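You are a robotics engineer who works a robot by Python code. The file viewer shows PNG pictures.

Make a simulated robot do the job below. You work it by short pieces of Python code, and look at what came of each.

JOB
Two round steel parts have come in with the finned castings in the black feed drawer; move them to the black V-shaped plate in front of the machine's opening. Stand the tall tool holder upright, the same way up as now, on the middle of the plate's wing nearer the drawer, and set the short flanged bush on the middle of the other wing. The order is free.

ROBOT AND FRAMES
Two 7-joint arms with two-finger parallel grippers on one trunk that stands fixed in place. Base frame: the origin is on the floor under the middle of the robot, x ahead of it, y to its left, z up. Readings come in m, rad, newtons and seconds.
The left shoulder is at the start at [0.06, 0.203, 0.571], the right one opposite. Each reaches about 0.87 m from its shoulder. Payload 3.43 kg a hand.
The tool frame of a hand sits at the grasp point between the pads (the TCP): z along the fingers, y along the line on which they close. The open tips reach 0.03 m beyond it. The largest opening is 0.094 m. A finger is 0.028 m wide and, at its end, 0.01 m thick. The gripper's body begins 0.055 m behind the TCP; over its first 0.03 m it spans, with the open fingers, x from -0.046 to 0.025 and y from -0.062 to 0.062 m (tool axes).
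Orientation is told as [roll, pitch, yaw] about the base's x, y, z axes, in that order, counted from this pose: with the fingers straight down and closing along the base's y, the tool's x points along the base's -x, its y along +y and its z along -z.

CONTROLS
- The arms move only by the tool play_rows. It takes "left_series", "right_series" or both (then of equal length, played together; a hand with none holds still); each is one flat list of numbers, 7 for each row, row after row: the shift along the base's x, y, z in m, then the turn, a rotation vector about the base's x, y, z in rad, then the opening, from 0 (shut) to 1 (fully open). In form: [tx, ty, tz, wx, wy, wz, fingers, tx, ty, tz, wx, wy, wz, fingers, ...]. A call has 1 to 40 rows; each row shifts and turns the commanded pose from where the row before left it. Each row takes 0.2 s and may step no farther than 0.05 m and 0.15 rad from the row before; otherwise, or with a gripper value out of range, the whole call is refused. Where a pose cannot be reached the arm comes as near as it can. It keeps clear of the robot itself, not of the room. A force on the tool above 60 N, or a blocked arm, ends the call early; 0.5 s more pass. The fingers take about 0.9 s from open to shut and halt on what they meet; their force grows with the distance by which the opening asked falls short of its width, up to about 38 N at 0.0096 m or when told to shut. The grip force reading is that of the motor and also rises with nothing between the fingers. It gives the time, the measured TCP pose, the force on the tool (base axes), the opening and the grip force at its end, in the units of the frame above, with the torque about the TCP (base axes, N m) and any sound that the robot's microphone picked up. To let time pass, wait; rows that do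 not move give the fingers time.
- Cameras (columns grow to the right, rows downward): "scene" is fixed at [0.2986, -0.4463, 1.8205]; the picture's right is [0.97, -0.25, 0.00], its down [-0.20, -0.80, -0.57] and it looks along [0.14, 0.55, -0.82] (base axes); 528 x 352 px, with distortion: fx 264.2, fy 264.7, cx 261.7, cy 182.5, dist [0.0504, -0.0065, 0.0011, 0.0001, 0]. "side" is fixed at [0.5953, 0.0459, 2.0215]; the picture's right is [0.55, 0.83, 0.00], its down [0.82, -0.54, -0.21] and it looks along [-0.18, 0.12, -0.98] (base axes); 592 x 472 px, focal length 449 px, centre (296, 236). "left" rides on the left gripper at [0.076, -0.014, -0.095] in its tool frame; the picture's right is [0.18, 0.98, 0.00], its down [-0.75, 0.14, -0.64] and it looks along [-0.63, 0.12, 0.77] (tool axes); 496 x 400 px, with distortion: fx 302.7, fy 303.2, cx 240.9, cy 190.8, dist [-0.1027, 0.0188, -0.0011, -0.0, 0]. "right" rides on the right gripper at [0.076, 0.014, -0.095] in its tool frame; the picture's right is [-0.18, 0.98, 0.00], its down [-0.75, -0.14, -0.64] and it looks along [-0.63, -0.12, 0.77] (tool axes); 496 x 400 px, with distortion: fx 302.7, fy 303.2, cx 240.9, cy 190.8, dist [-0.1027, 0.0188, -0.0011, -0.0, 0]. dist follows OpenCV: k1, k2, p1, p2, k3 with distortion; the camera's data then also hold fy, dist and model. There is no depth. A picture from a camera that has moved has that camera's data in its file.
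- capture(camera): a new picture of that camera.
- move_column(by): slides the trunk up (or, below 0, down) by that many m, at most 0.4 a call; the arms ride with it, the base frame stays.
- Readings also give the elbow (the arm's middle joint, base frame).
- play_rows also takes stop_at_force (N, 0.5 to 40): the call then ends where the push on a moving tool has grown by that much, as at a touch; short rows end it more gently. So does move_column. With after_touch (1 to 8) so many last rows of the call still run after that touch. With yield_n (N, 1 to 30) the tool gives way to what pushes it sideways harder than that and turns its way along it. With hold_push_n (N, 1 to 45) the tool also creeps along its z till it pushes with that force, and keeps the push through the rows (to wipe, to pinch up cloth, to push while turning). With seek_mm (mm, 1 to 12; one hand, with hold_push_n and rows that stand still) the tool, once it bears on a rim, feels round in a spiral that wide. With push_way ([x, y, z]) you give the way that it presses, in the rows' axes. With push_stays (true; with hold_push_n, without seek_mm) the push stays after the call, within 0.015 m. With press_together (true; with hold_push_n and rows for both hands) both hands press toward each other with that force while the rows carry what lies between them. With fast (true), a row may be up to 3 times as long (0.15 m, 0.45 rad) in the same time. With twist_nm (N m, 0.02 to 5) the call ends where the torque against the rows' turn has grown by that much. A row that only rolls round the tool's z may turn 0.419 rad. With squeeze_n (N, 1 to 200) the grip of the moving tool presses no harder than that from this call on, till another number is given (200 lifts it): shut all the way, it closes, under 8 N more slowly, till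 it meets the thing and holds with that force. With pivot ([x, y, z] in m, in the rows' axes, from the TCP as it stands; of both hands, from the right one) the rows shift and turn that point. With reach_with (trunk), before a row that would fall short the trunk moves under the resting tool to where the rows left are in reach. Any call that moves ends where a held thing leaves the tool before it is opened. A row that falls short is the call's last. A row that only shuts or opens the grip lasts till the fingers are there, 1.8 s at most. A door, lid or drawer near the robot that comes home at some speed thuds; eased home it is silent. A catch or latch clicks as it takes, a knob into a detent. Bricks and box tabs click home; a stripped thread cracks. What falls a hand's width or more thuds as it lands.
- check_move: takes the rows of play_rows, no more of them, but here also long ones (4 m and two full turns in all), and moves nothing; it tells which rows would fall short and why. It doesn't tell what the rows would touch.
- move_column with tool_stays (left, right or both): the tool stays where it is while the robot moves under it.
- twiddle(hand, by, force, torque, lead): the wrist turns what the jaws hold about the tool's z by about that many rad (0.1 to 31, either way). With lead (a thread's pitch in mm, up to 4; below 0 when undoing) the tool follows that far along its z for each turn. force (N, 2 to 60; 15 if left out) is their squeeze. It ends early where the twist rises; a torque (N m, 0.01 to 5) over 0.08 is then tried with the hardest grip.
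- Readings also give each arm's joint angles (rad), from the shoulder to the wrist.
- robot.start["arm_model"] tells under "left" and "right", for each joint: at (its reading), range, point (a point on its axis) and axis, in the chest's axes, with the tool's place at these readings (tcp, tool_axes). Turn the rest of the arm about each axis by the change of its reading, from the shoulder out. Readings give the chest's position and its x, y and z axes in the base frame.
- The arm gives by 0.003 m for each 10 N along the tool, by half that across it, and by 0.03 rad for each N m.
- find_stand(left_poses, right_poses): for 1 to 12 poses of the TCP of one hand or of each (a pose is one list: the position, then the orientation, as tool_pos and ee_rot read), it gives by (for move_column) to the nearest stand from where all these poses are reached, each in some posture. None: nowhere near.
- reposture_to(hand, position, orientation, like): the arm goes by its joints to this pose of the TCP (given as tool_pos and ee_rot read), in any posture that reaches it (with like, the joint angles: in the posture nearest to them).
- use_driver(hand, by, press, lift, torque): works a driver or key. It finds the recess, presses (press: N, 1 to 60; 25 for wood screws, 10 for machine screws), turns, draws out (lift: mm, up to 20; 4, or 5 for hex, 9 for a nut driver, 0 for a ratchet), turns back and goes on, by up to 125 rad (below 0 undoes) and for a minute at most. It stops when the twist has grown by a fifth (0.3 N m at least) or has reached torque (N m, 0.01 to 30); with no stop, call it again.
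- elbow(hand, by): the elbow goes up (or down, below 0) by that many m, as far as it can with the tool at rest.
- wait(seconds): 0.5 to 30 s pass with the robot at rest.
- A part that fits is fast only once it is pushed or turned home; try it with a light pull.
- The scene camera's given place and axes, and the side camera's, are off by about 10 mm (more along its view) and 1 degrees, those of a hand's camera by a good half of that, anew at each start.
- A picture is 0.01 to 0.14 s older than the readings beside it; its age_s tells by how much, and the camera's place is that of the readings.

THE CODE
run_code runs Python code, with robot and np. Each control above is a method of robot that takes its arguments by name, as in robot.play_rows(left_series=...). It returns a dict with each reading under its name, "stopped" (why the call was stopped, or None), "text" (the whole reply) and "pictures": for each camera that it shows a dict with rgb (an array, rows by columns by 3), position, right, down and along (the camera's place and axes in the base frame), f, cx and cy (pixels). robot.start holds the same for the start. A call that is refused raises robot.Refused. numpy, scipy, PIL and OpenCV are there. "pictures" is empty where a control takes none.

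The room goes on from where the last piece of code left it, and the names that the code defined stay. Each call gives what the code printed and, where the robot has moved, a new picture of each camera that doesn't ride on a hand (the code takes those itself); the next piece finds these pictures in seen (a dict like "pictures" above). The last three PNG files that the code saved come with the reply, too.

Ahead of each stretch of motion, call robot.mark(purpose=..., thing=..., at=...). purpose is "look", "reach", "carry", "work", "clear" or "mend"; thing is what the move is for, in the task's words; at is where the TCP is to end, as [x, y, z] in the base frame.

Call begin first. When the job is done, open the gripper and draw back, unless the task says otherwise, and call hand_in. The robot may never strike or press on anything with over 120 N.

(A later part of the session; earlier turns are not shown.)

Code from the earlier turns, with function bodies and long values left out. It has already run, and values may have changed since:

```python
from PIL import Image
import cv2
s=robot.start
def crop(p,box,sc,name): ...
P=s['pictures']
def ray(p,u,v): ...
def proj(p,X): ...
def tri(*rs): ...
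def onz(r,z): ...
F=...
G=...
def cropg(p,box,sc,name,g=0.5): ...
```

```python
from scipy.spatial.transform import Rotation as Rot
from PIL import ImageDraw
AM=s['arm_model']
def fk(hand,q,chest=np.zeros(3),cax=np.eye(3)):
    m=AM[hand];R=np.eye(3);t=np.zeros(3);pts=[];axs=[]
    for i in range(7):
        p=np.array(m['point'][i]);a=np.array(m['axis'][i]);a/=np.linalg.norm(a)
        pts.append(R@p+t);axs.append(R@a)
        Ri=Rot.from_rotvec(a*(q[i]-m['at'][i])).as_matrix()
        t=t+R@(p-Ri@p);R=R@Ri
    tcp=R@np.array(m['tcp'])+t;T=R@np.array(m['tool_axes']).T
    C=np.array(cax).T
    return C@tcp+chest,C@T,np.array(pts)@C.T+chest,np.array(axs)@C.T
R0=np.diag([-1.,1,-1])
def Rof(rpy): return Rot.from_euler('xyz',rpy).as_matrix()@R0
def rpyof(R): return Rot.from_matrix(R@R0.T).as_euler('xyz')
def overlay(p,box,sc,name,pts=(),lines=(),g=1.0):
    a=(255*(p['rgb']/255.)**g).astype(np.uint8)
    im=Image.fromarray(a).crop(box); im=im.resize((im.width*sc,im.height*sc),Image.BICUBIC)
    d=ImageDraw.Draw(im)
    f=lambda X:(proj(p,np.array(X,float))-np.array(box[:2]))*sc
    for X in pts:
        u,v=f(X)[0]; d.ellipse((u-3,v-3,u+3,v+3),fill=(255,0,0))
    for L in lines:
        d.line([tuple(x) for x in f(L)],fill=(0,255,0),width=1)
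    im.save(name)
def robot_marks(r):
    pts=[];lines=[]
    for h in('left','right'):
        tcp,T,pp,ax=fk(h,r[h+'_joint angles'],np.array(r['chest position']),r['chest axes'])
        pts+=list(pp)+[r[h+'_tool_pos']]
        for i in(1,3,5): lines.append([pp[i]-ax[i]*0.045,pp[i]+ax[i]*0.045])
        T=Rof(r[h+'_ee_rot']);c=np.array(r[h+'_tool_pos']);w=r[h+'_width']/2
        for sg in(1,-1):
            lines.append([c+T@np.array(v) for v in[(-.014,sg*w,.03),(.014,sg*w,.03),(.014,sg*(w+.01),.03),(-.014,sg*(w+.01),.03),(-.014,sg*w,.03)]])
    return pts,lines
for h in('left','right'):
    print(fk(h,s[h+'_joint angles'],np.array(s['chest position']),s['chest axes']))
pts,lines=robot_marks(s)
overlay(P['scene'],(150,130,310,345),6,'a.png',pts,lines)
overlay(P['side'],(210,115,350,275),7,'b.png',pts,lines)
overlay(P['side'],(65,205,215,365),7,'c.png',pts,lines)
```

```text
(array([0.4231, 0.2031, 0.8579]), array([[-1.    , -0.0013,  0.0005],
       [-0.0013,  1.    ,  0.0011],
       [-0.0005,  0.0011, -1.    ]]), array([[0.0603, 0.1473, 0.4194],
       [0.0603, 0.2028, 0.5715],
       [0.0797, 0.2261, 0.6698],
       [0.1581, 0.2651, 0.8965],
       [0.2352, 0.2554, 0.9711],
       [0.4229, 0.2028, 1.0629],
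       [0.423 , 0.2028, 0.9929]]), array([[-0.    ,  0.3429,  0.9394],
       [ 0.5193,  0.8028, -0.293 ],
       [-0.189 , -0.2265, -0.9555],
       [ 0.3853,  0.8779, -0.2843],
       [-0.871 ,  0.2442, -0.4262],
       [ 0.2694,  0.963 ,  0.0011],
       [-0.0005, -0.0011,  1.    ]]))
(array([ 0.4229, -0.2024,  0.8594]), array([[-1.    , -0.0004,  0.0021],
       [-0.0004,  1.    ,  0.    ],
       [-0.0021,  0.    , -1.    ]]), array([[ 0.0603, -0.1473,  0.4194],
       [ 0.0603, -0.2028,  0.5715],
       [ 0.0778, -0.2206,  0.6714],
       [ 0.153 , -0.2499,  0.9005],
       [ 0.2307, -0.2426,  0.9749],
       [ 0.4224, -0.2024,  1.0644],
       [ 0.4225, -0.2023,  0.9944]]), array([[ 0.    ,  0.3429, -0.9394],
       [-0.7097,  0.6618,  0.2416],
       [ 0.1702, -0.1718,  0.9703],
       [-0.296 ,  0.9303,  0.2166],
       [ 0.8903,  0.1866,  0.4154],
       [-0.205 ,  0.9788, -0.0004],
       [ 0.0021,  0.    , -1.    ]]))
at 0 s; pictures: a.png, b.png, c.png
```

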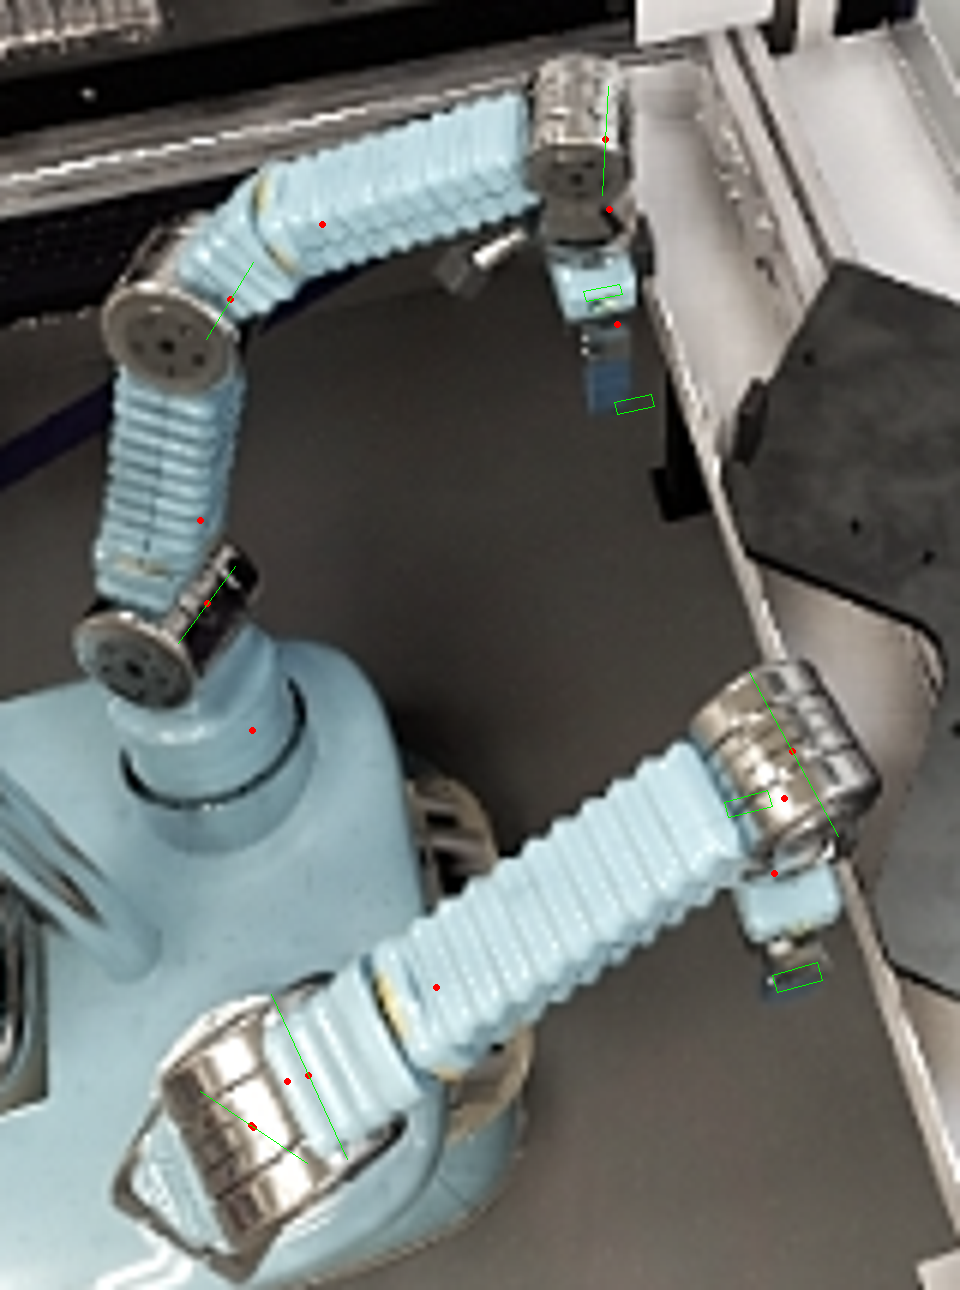

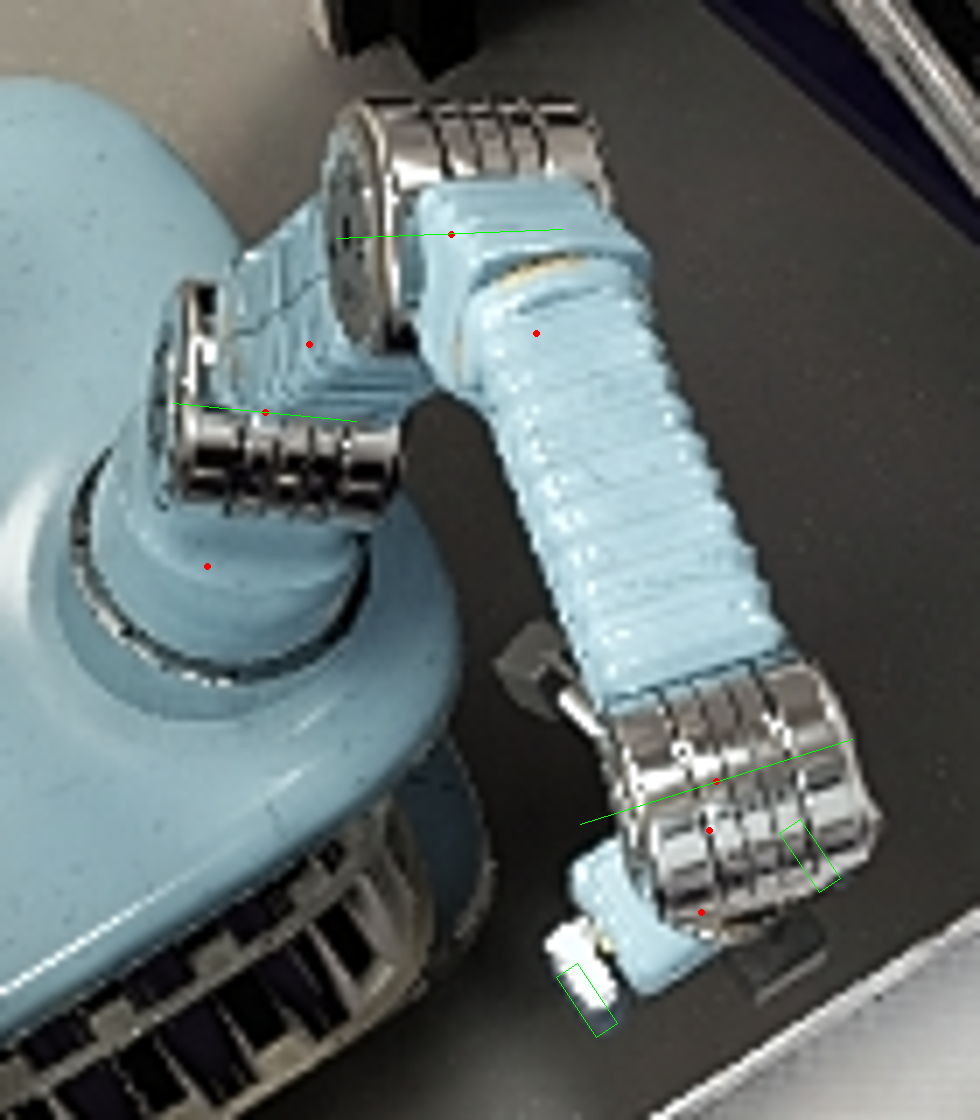

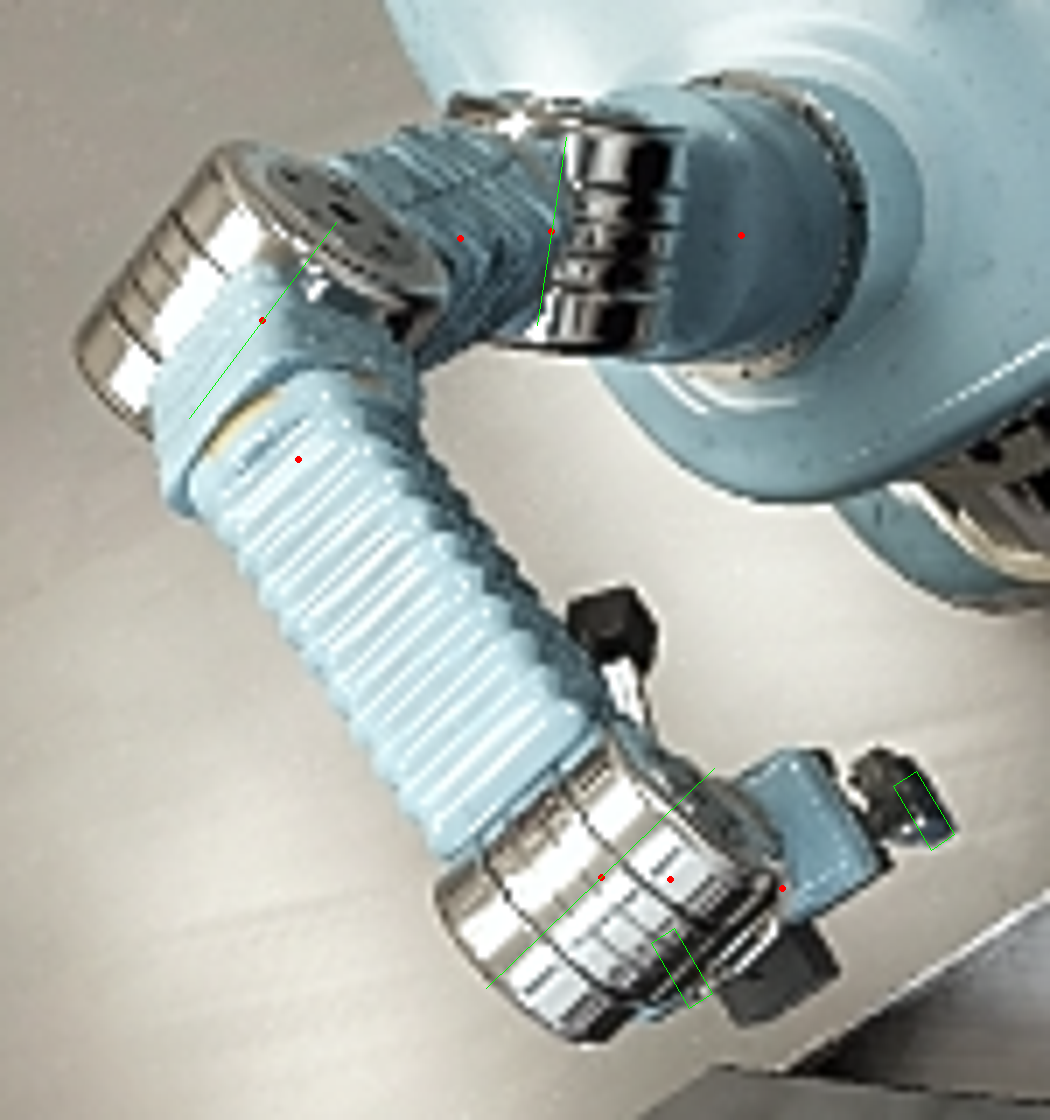

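```python
from scipy.optimize import least_squares
def adj(p,x):
    q=dict(p);R=Rot.from_rotvec(x[3:6]).as_matrix()
    q['position']=np.array(p['position'])+x[:3]
    for k in('right','down','along'): q[k]=R@p[k]
    return q
ch=np.array(s['chest position']);ca=s['chest axes']
_,_,Lp,La=fk('left',s['left_joint angles'],ch,ca);_,_,Rp,Ra=fk('right',s['right_joint angles'],ch,ca)
sa=lambda u,v:(150+u/6,130+v/6); sb=lambda u,v:(210+u/7,115+v/7); sc_=lambda u,v:(65+u/7,205+v/7); sp=lambda u,v:(260+u/7,160+v/7)
obs={k:((a[0]/3,a[1]/3),(b[0]/3,b[1]/3)) for k,(a,b) in F.items()}
for k,uv in {'A':(203,92),'B':(540,212),'D':(781,1052),'E':(683,1107),'F':(266,908),'H':(100,428),'h1':(228,403),'h2':(313,440),'h3':(347,640),'h4':(434,911),'h5':(538,958),'bolt':(369,496),'bolt2':(622,1049)}.items():
    obs[k]=(obs[k][0],sp(*uv))
obs['h0']=((914/3,922/3),sp(174,207))
for k,(a,b) in G.items(): obs[k]=((370+a[0]/8,100+a[1]/8),(180+b[0]/10,70+b[1]/10))
obs['bushtop']=((390+285/14,120+560/14),(205+347/18,78+747/18))
obs['holdtop']=((390+1139/14,120+279/14),(205+425/18,78+176/18))
keys=list(obs)
plate=['A','B','D','E','F','H','h0','h1','h2','h3','h4','h5']
groups=[plate,['hole','scr','d1','d2'],['pocket_nl','pocket_nr','pocket_fl']]
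X0=np.array([tri(ray(P['side'],*obs[k][0]),ray(P['scene'],*obs[k][1]))[0] for k in keys])
lt=np.array(s['left_tool_pos']);rt=np.array(s['right_tool_pos'])
def res(x):
    S=adj(P['side'],x[:6]);C=adj(P['scene'],x[6:12]);de,ds,dw=x[12:15];X=x[15:].reshape(-1,3)
    r=[x[:3]/.01,x[3:6]/.015,x[6:9]/.01,x[9:12]/.015,(x[12:15]-[.047,.05,.035])/.01]
    r.append(((proj(S,X)-[obs[k][0] for k in keys])/.5).ravel());r.append(((proj(C,X)-[obs[k][1] for k in keys])/.5).ravel())
    for g in groups:
        z=X[[keys.index(k) for k in g],2];r.append((z-z.mean())/.001)
    for cam,Y,uv,sg in[(C,Lp[3]-La[3]*de,sa(166,346),.5),(S,Lp[3]-La[3]*de,sb(346,229),.6),(C,Lp[1]-La[1]*ds,sa(133,668),.5),(S,Lp[1]-La[1]*ds,sb(163,398),1.5),
        (C,Lp[5]-La[5]*dw,sa(576,179),.5),(S,Rp[3]+Ra[3]*de,sc_(343,211),.6),(C,lt+[0,-.057,-.03],sa(608,411),1),(C,rt+[0,-.057,-.03],sa(790,995),1.2),
        (S,Rp[5],sc_(592,885),1.5),(S,Lp[5],sb(732,778),1.5),(S,lt+[0,-.052,-.03],sb(590,995),1.2),(S,rt+[0,.052,-.03],sc_(925,808),1.2),(C,Rp[5],sa(785,757),1.5)]:
        r.append((proj(cam,Y)[0]-uv)/sg)
    return np.concatenate(r)
sol=least_squares(res,np.r_[np.zeros(12),.047,.05,.035,X0.ravel()],loss='soft_l1')
print(sol.x[:15],sol.cost); print(res(sol.x)[-26:])
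xs,xc=sol.x[:6],sol.x[6:12]
S=adj(P['side'],xs);C=adj(P['scene'],xc)
XX=dict(zip(keys,sol.x[15:].reshape(-1,3)))
for k in keys: print(k,XX[k])
cropg(P['side'],(130,285,350,472),6,'a.png',0.8)
cropg(P['side'],(330,40,560,280),5,'b.png',0.55)
cropg(P['scene'],(160,40,310,170),8,'c.png',0.55)
```

```text
[-0.0026  0.0003 -0.0058 -0.0017 -0.001   0.0053 -0.0052  0.0123 -0.0191
 -0.0024 -0.0128 -0.0238  0.0462  0.0562  0.0353] 12.675550449629766
[ 0.1331 -0.1554 -0.2775  0.5088  0.1653 -0.2618 -0.3068 -0.3526 -0.3899
 -0.0222 -0.1886  0.0378  0.2619 -0.021  -0.4645  0.3784  1.0314 -1.0159
 -0.3628  0.1683  0.6385  0.4545  0.2861 -0.1179 -0.5617  0.2106]
A [0.5968 0.173  0.9153]
B [0.7529 0.0405 0.9154]
D [ 0.6664 -0.382   0.9151]
E [ 0.6169 -0.3924  0.9153]
F [ 0.471  -0.2713  0.9154]
H [ 0.4687 -0.0221  0.9153]
bolt [ 0.592  -0.0979  0.9163]
bolt2 [ 0.599  -0.3654  0.9162]
h1 [ 0.5382 -0.0293  0.9157]
h2 [ 0.5746 -0.0601  0.9155]
h3 [ 0.5514 -0.1665  0.9156]
h4 [ 0.5427 -0.2931  0.9156]
h5 [ 0.5794 -0.3234  0.9156]
hole [0.5459 0.4662 0.9506]
scr [0.5489 0.51   0.9507]
d1 [-0.1171  0.4764  0.9507]
d2 [-0.1193  0.5125  0.9506]
h0 [0.552  0.0969 0.9155]
bushtop [0.3928 0.5176 0.9547]
holdtop [0.4455 0.6308 1.0355]
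pocket_nl [0.2967 0.4755 0.9484]
pocket_nr [0.4828 0.4762 0.9482]
pocket_fl [0.2966 0.6774 0.9484]
at 0 s; pictures: a.png, b.png, c.png
```

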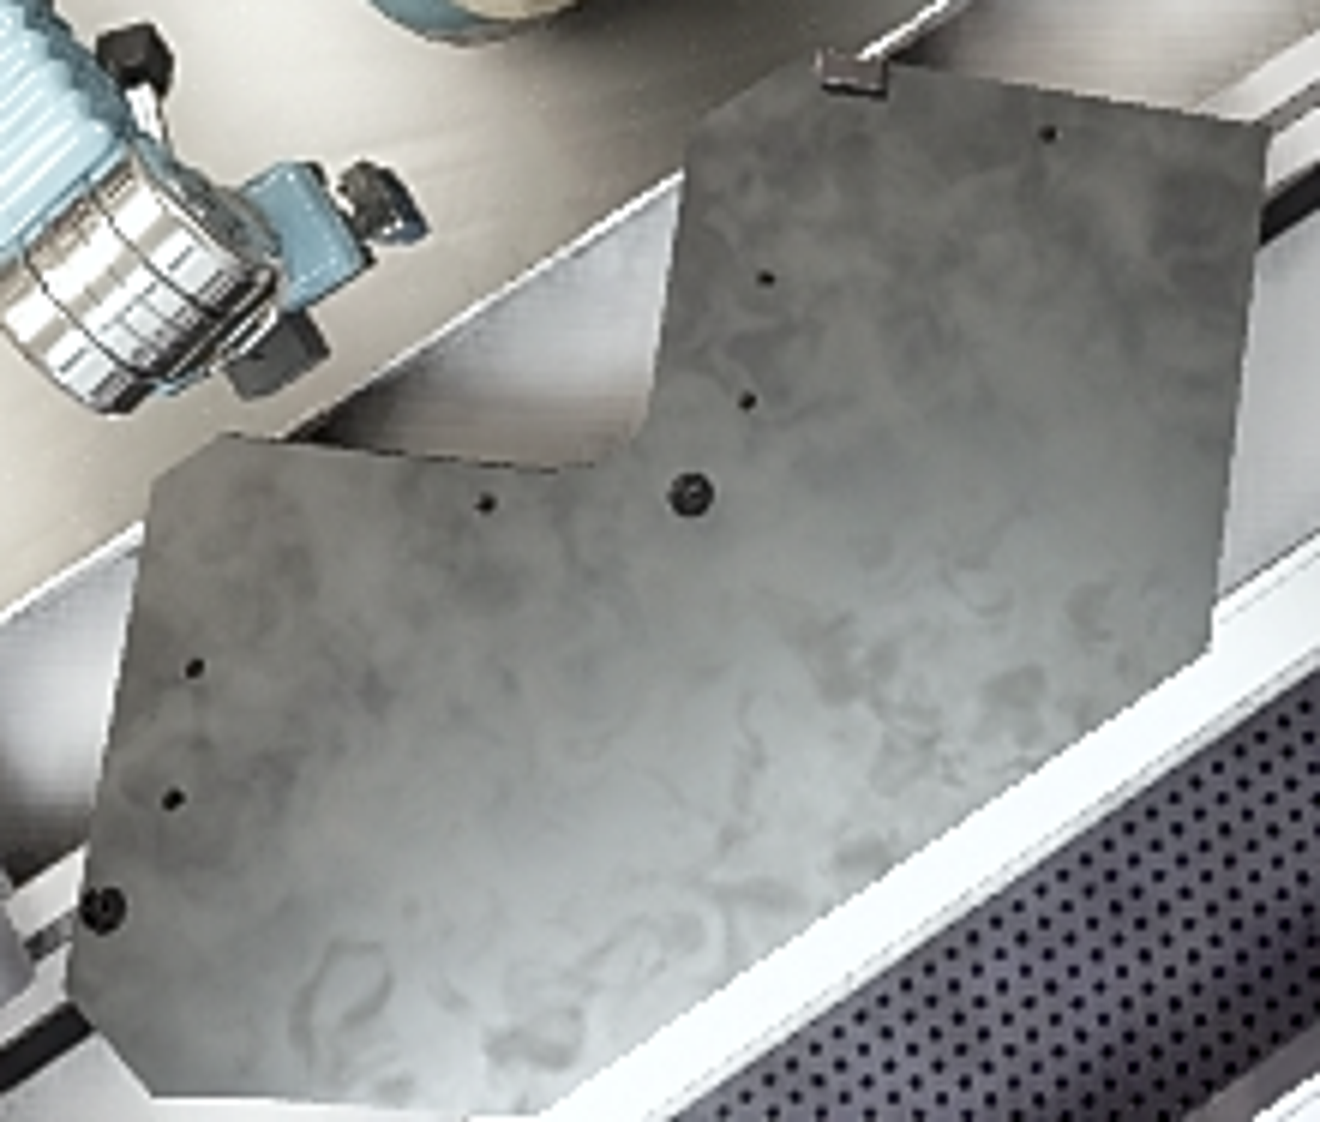

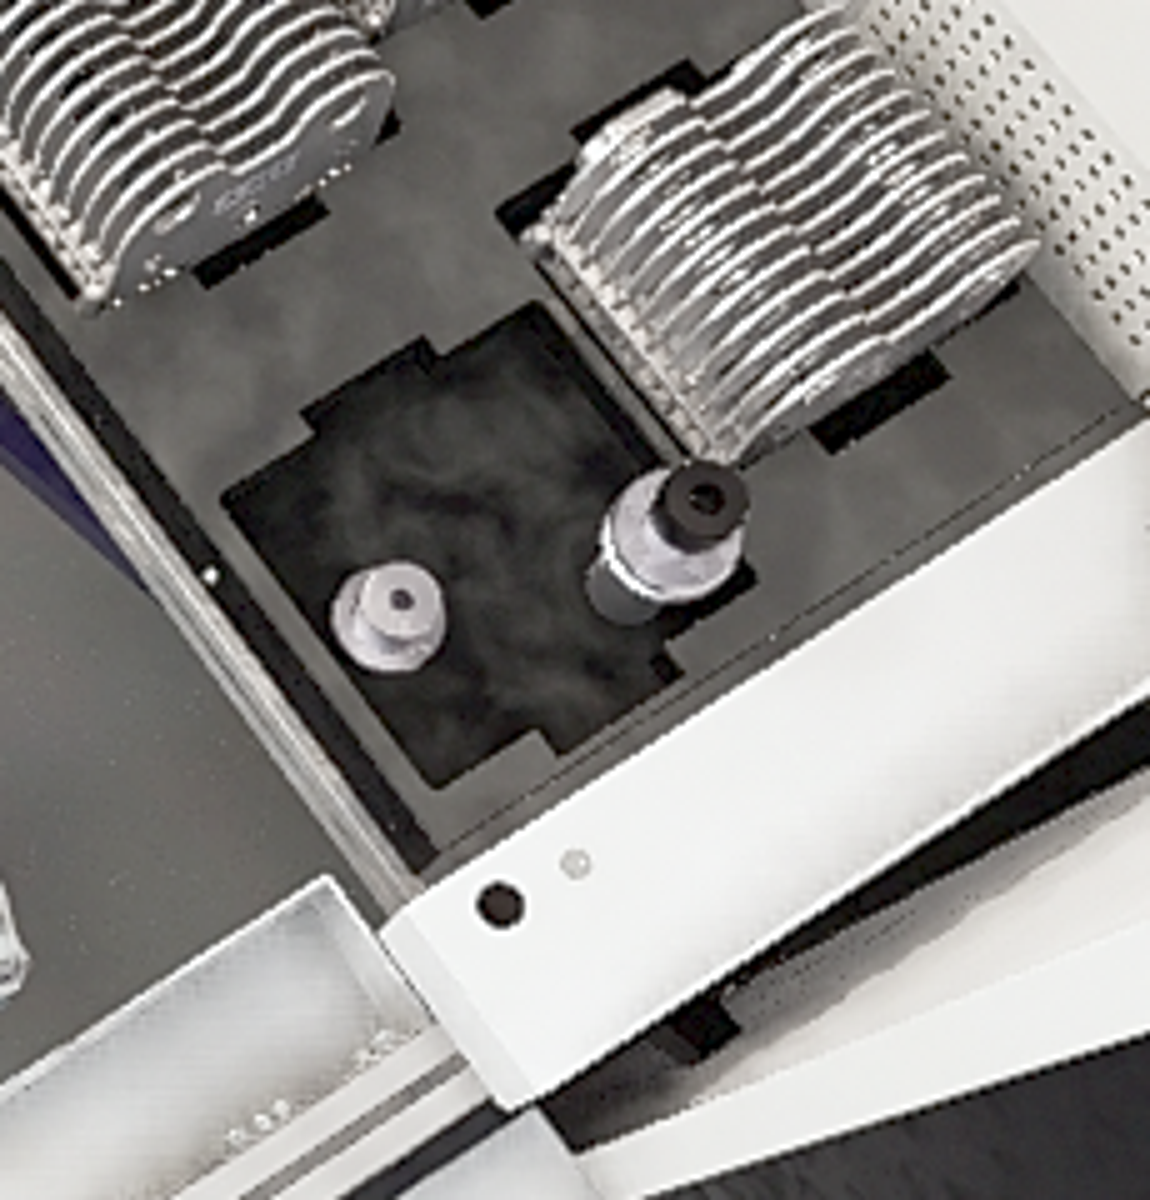

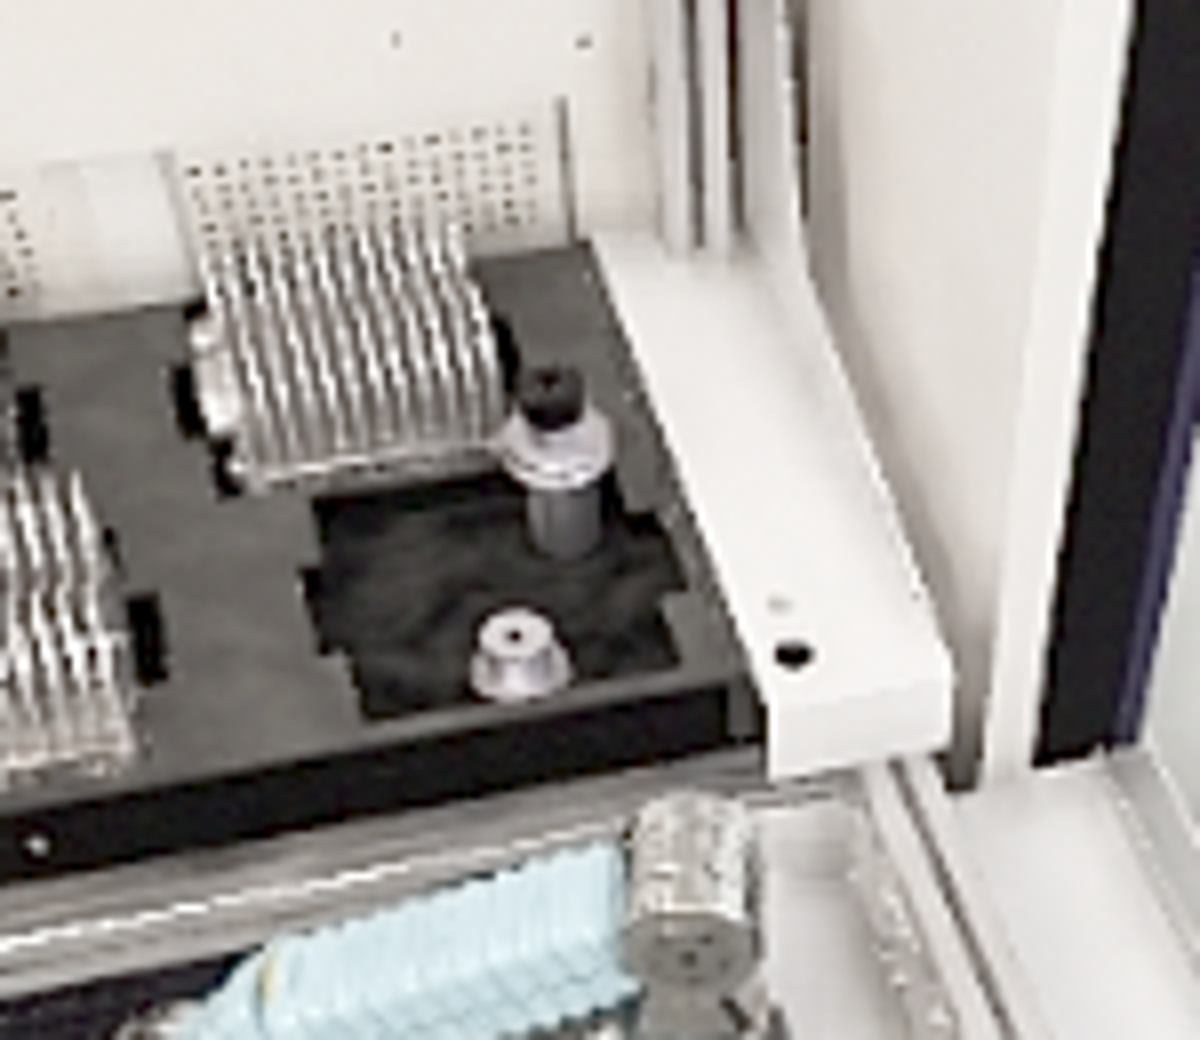

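```python
poly_px=[(1272,125),(1210,651),(520,1118),(152,1096),(64,994),(152,480),(222,433),(632,468),(687,130),(800,55)]
poly=np.array([onz(ray(S,130+u/6,285+v/6),0.9154) for u,v in poly_px]);print(poly)
print('C',onz(ray(C,*sp(818,738)),.9154))
def ortho(p,x0,x1,y0,y1,z,res=0.001,g=0.7):
    xs_=np.arange(x1,x0,-res);ys=np.arange(y1,y0,-res)
    Xg,Yg=np.meshgrid(xs_,ys,indexing='ij')
    uv=proj(p,np.stack([Xg.ravel(),Yg.ravel(),np.full(Xg.size,z)],1)).reshape(*Xg.shape,2).astype(np.float32)-0.5
    return (255*(cv2.remap(p['rgb'],uv[...,0],uv[...,1],cv2.INTER_CUBIC)/255.)**g).astype(np.uint8)
def cen(Q):
    m=cv2.moments((np.array(Q)[:,:2]*1000).astype(np.float32));return np.array([m['m10'],m['m01']])/m['m00']/1000
N=poly[7];M=np.array([0.753,N[1],.9154])
cl=cen([poly[0],poly[1],M,N,poly[8],poly[9]]);cr=cen([M,poly[2],poly[3],poly[4],poly[5],poly[6],N]);print(cl,cr,cen(poly))
im=Image.fromarray(ortho(S,.40,.82,-.46,.24,.9154,.0005));d=ImageDraw.Draw(im)
for c in(cl,cr):
    u,v=(.24-c[1])/.0005,(.82-c[0])/.0005;d.ellipse((u-5,v-5,u+5,v+5),fill='red')
im.save('c.png')
def circ(c,r,z): 
    t=np.linspace(0,2*np.pi,60);return np.stack([c[0]+r*np.cos(t),c[1]+r*np.sin(t),np.full(60,z)],1)
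b=XX['bushtop'];h=XX['holdtop']
lines=[circ(b,.02,b[2]),circ(b,.028,b[2]-.022),circ(b,.028,b[2]-.028),circ(h,.019,h[2]),circ(h,.019,h[2]-.022),circ(h,.0315,h[2]-.038),circ(h,.0315,h[2]-.052),circ(h,.02,h[2]-.11)]
overlay(C,(205,78,255,135),18,'a.png',[],lines,.5)
overlay(S,(390,120,490,185),14,'b.png',[],lines,.5)
```

```text
[[ 0.5986  0.1743  0.9154]
 [ 0.7523  0.0401  0.9154]
 [ 0.749  -0.27    0.9154]
 [ 0.667  -0.382   0.9154]
 [ 0.6178 -0.3924  0.9154]
 [ 0.4722 -0.2726  0.9154]
 [ 0.4716 -0.2407  0.9154]
 [ 0.5714 -0.1121  0.9154]
 [ 0.4712 -0.0247  0.9154]
 [ 0.4706  0.0296  0.9154]]
C [ 0.751  -0.268   0.9154]
[0.6197 0.0065] [ 0.6262 -0.2372] [ 0.6226 -0.1158]
at 0 s; pictures: c.png, a.png, b.png
```

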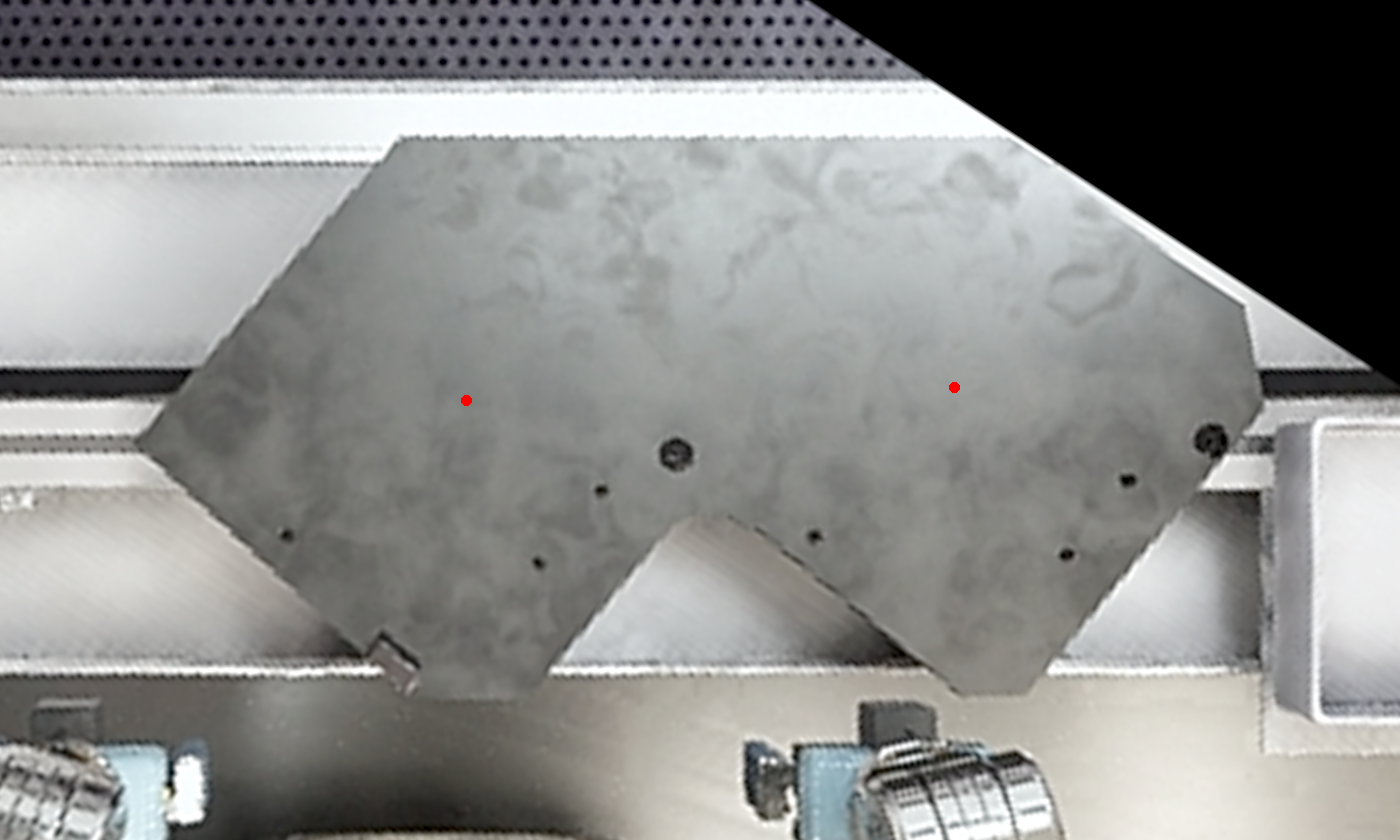

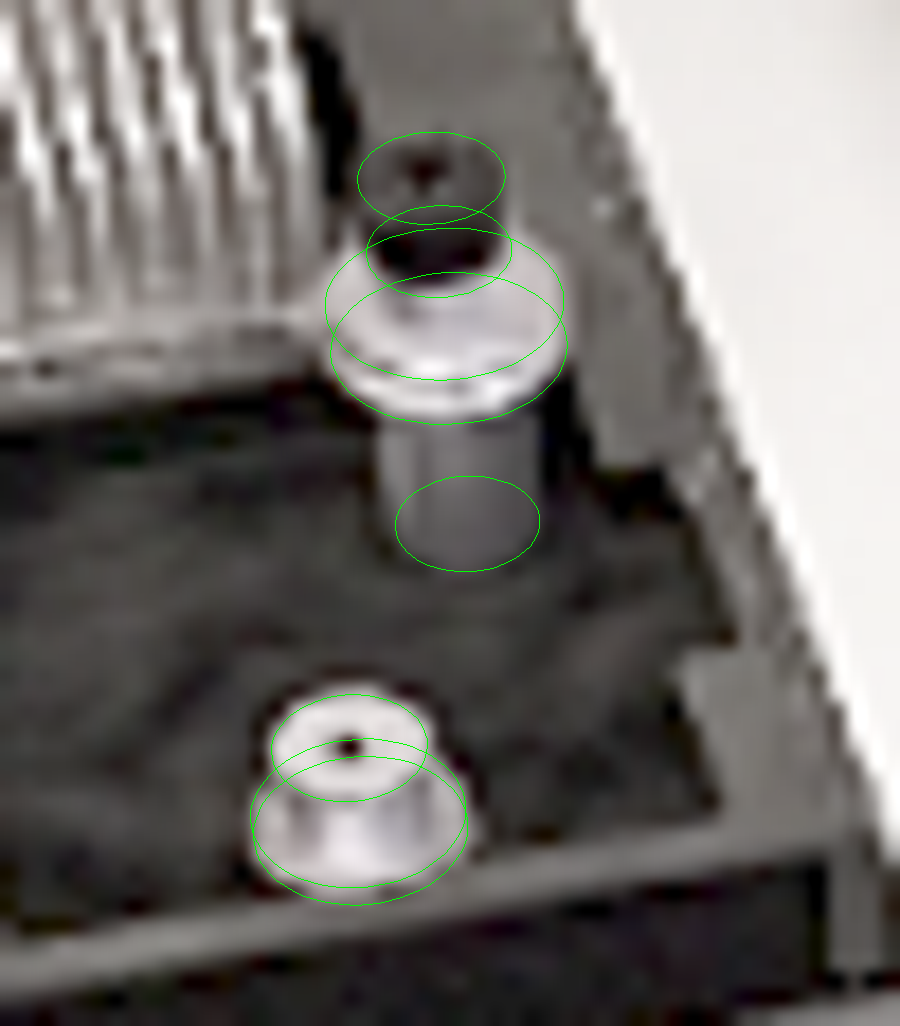

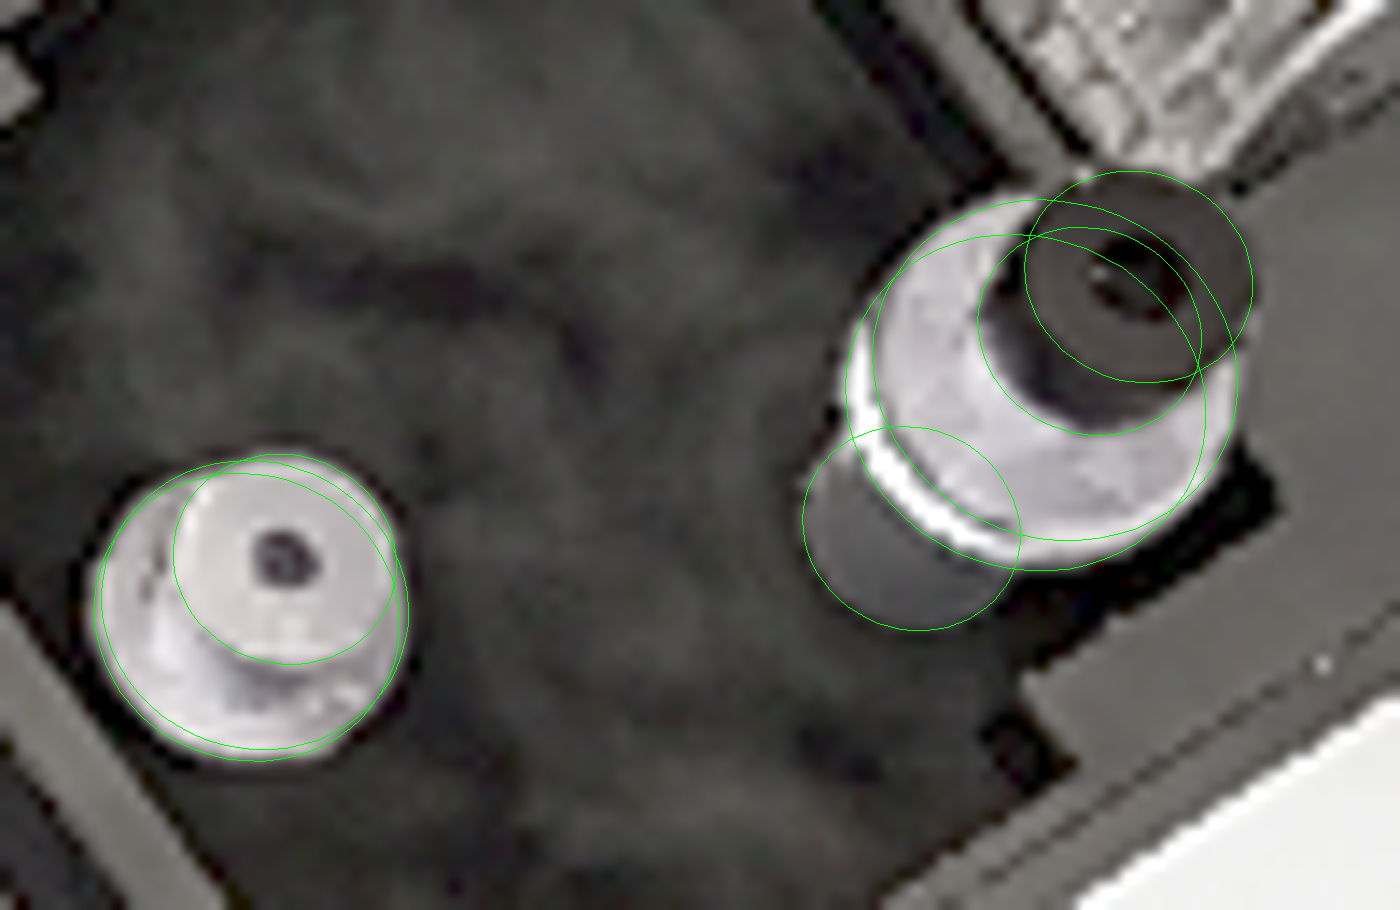

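```python
D=np.radians
def pose(c,z,th,ps,ahead=0.):
    return [c[0]-ahead*np.cos(D(ps)),c[1]-ahead*np.sin(D(ps)),z,0,-D(th),D(ps)]
WL=np.array([.607,.015]);WR=np.array([.612,-.25])
for th in(30,40,45,50,53,56,60,65):
    out=[]
    for nm,p in[('bpick',pose(b,.964,th,75,.008)),('bplace',pose(WR,.954,th,-39,.008)),('babove',pose(WR,.975,th,-39,.015)),('hpick',pose(h,1.03,th,55)),('hlift',pose(h,1.08,th,55)),('hplace',pose(WL,1.02,th,-15))]:
        r=robot.find_stand(left_poses=[[float(x) for x in p]]);out.append((nm,r.get('by')))
    print(th,out)
print(r)
def box(c,T,lo,hi):
    L=[]
    for i in range(3):
        j,k=(i+1)%3,(i+2)%3
        for a_ in(lo[j],hi[j]):
            for b_ in(lo[k],hi[k]):
                p=np.zeros((2,3));p[:,j]=a_;p[:,k]=b_;p[:,i]=lo[i],hi[i];L.append(c+p@T.T)
    return L
lines=[]
for hd in('left','right'):
    p=P[hd];lines+=box(p['position'],np.stack([p['right'],p['down'],p['along']],1),[-.013,-.013,-.022],[.013,.013,0])
overlay(C,(212,155,262,205),18,'a.png',[],lines,.6)
overlay(S,(135,280,185,330),18,'b.png',[],lines,.6)
overlay(S,(270,195,320,245),18,'c.png',[],lines,.6)
```

```text
30 [('bpick', 0.1), ('bplace', None), ('babove', None), ('hpick', None), ('hlift', None), ('hplace', None)]
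40 [('bpick', 0.1), ('bplace', None), ('babove', None), ('hpick', None), ('hlift', None), ('hplace', None)]
45 [('bpick', 0.1), ('bplace', None), ('babove', None), ('hpick', None), ('hlift', None), ('hplace', None)]
50 [('bpick', 0.1), ('bplace', None), ('babove', None), ('hpick', None), ('hlift', None), ('hplace', None)]
53 [('bpick', 0.1), ('bplace', None), ('babove', None), ('hpick', None), ('hlift', None), ('hplace', 0.1)]
56 [('bpick', 0.1), ('bplace', None), ('babove', None), ('hpick', 0.1), ('hlift', None), ('hplace', 0.1)]
60 [('bpick', 0.1), ('bplace', None), ('babove', None), ('hpick', 0.1), ('hlift', None), ('hplace', 0.1)]
65 [('bpick', 0.1), ('bplace', None), ('babove', None), ('hpick', 0.1), ('hlift', None), ('hplace', 0.1)]
{'stopped': None, 'text': 'by: 0.1', 'by': 0.1, 'pictures': {}}
at 0 s; pictures: scene, side, a.png, b.png, c.png
```

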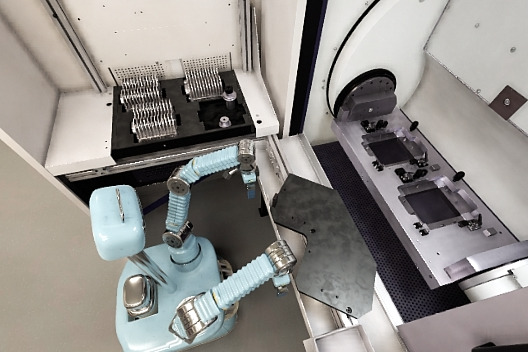

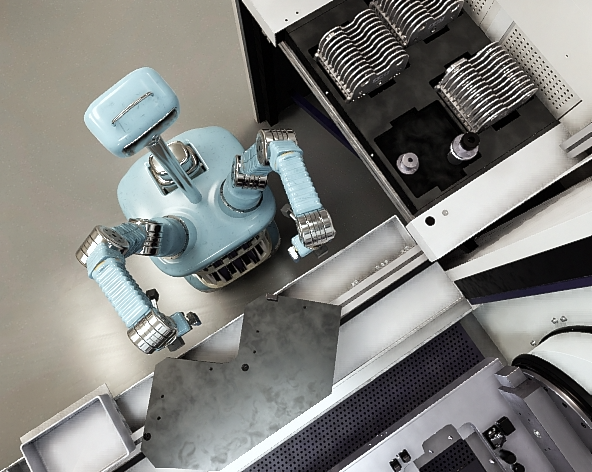

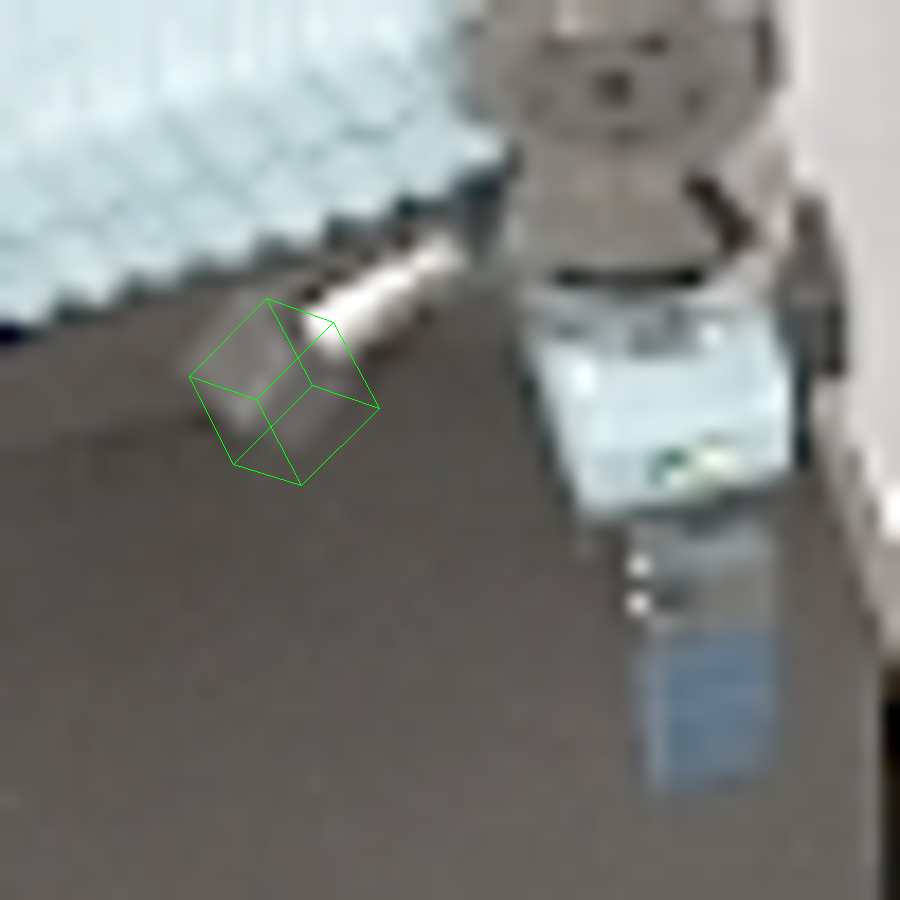

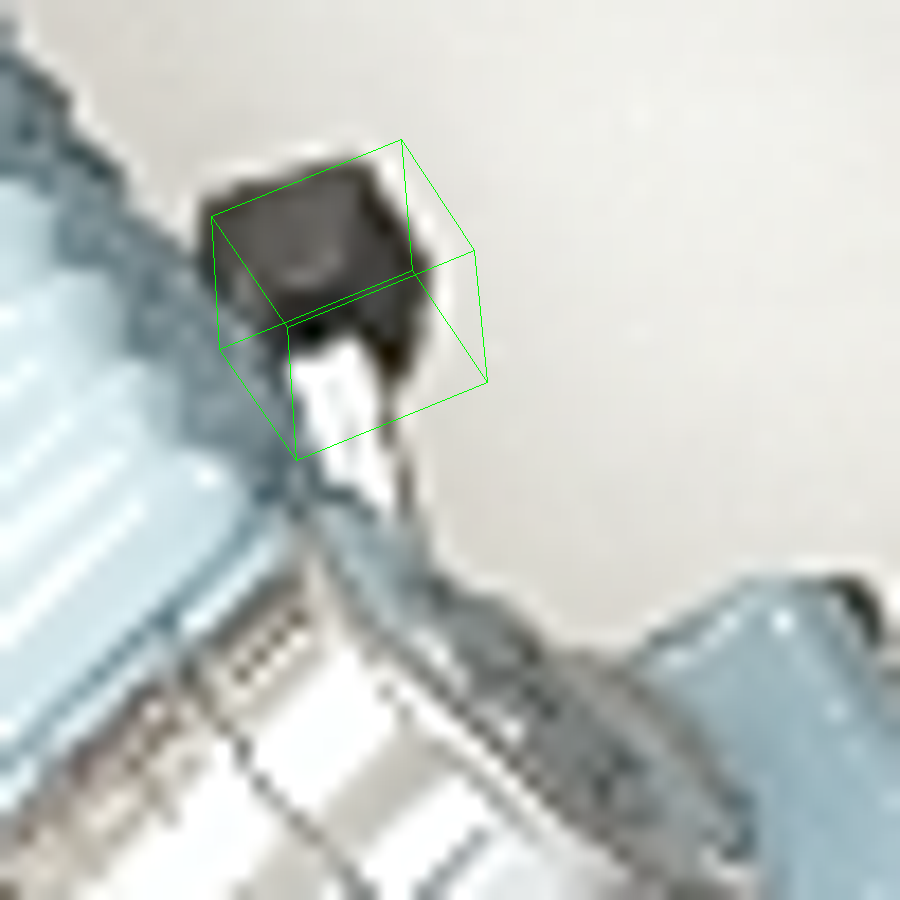

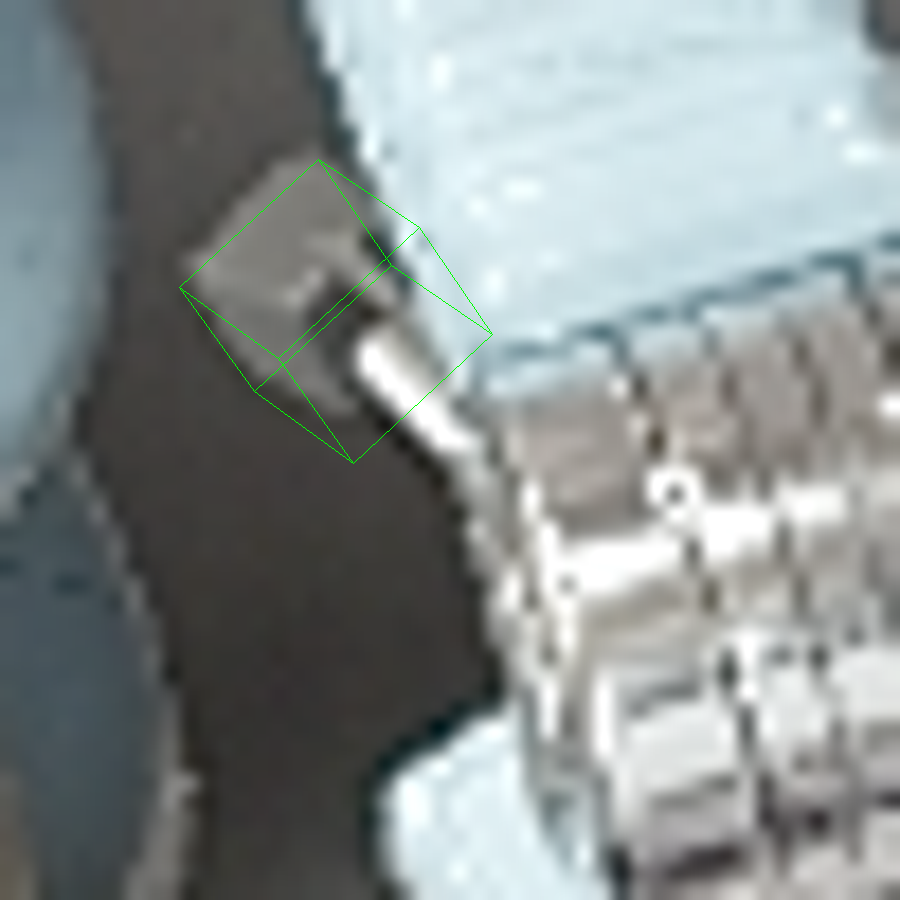

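```python
q=np.array(AM['left']['at'])
for e in(.035,.1,.2,.3,.4,.5,.6):
    q[3]=e;pp=fk('left',q)[2];print(e,np.linalg.norm(pp[5]-pp[1]))
sh=np.array([.0603,.2028,.5715+.124])
for th in(50,53,56,58,60,62):
    zt=.9154+.009+.03*np.cos(D(th))+.014*np.sin(D(th))
    p=pose(WR,zt,th,-39,.012);w=np.array(p[:3])-Rof(p[3:])[:,2]*.205
    cam=np.array(p[:3])+Rof(p[3:])@[.076,-.014,-.095]
    print(th,round(zt,4),np.linalg.norm(w-sh),cam)
def seg(p0,p1,g):
    return list(np.array(p1[:3])-p0[:3])+list(Rot.from_matrix(Rof(p1[3:])@Rof(p0[3:]).T).as_rotvec())+[g]
def cur(r,hd): return np.r_[r[hd+'_tool_pos'],r[hd+'_ee_rot']]
for th in(50,53,56,58,60,62):
    zt=.9154+.009+.03*np.cos(D(th))+.014*np.sin(D(th))
    p=pose(WR,zt-.124,th,-39,.012);m=pose((.55,.2),.9,th,0)
    r=robot.check_move(left_series=[float(x) for x in seg(cur(s,'left'),m,1)+seg(m,p,1)],right_series=[-.12,-.2,0,0,0,0,1,0,0,0,0,0,0,1])
    print(th,r['text'])
print(r)
```

```text
0.035 0.6610812243741832
0.1 0.6627324390995443
0.2 0.6639077688671162
0.3 0.6634262665956783
0.4 0.6612891414465281
0.5 0.6575017604248514
0.6 0.6520736356703375
50 0.9544 0.6703107914680945 [ 0.4993 -0.1768  0.9573]
53 0.9536 0.6595456245108288 [ 0.4994 -0.1768  0.9501]
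56 0.9528 0.6489280206395059 [ 0.4996 -0.177   0.9429]
58 0.9522 0.6419522895580734 [ 0.5    -0.1773  0.9381]
60 0.9515 0.6350736682940099 [ 0.5004 -0.1776  0.9332]
62 0.9508 0.6283053416271211 [ 0.5009 -0.1781  0.9283]
50 left hand would fall short: row 2 (row 2: the arm is stretched; short by 0.017 m and 0.017 rad; no clear posture reaches the last pose from here; it does with the tool turned by [-0.419, -0.14, -0.279] rad about the base axes; with reach_with the robot looks for a place from which the rows are in reach)
53 every row is in reach
56 every row is in reach
58 every row is in reach
60 every row is in reach
62 every row is in reach
{'stopped': None, 'text': 'every row is in reach', 'every row is in reach': '', 'pictures': {}}
at 0 s; pictures: scene, side
```

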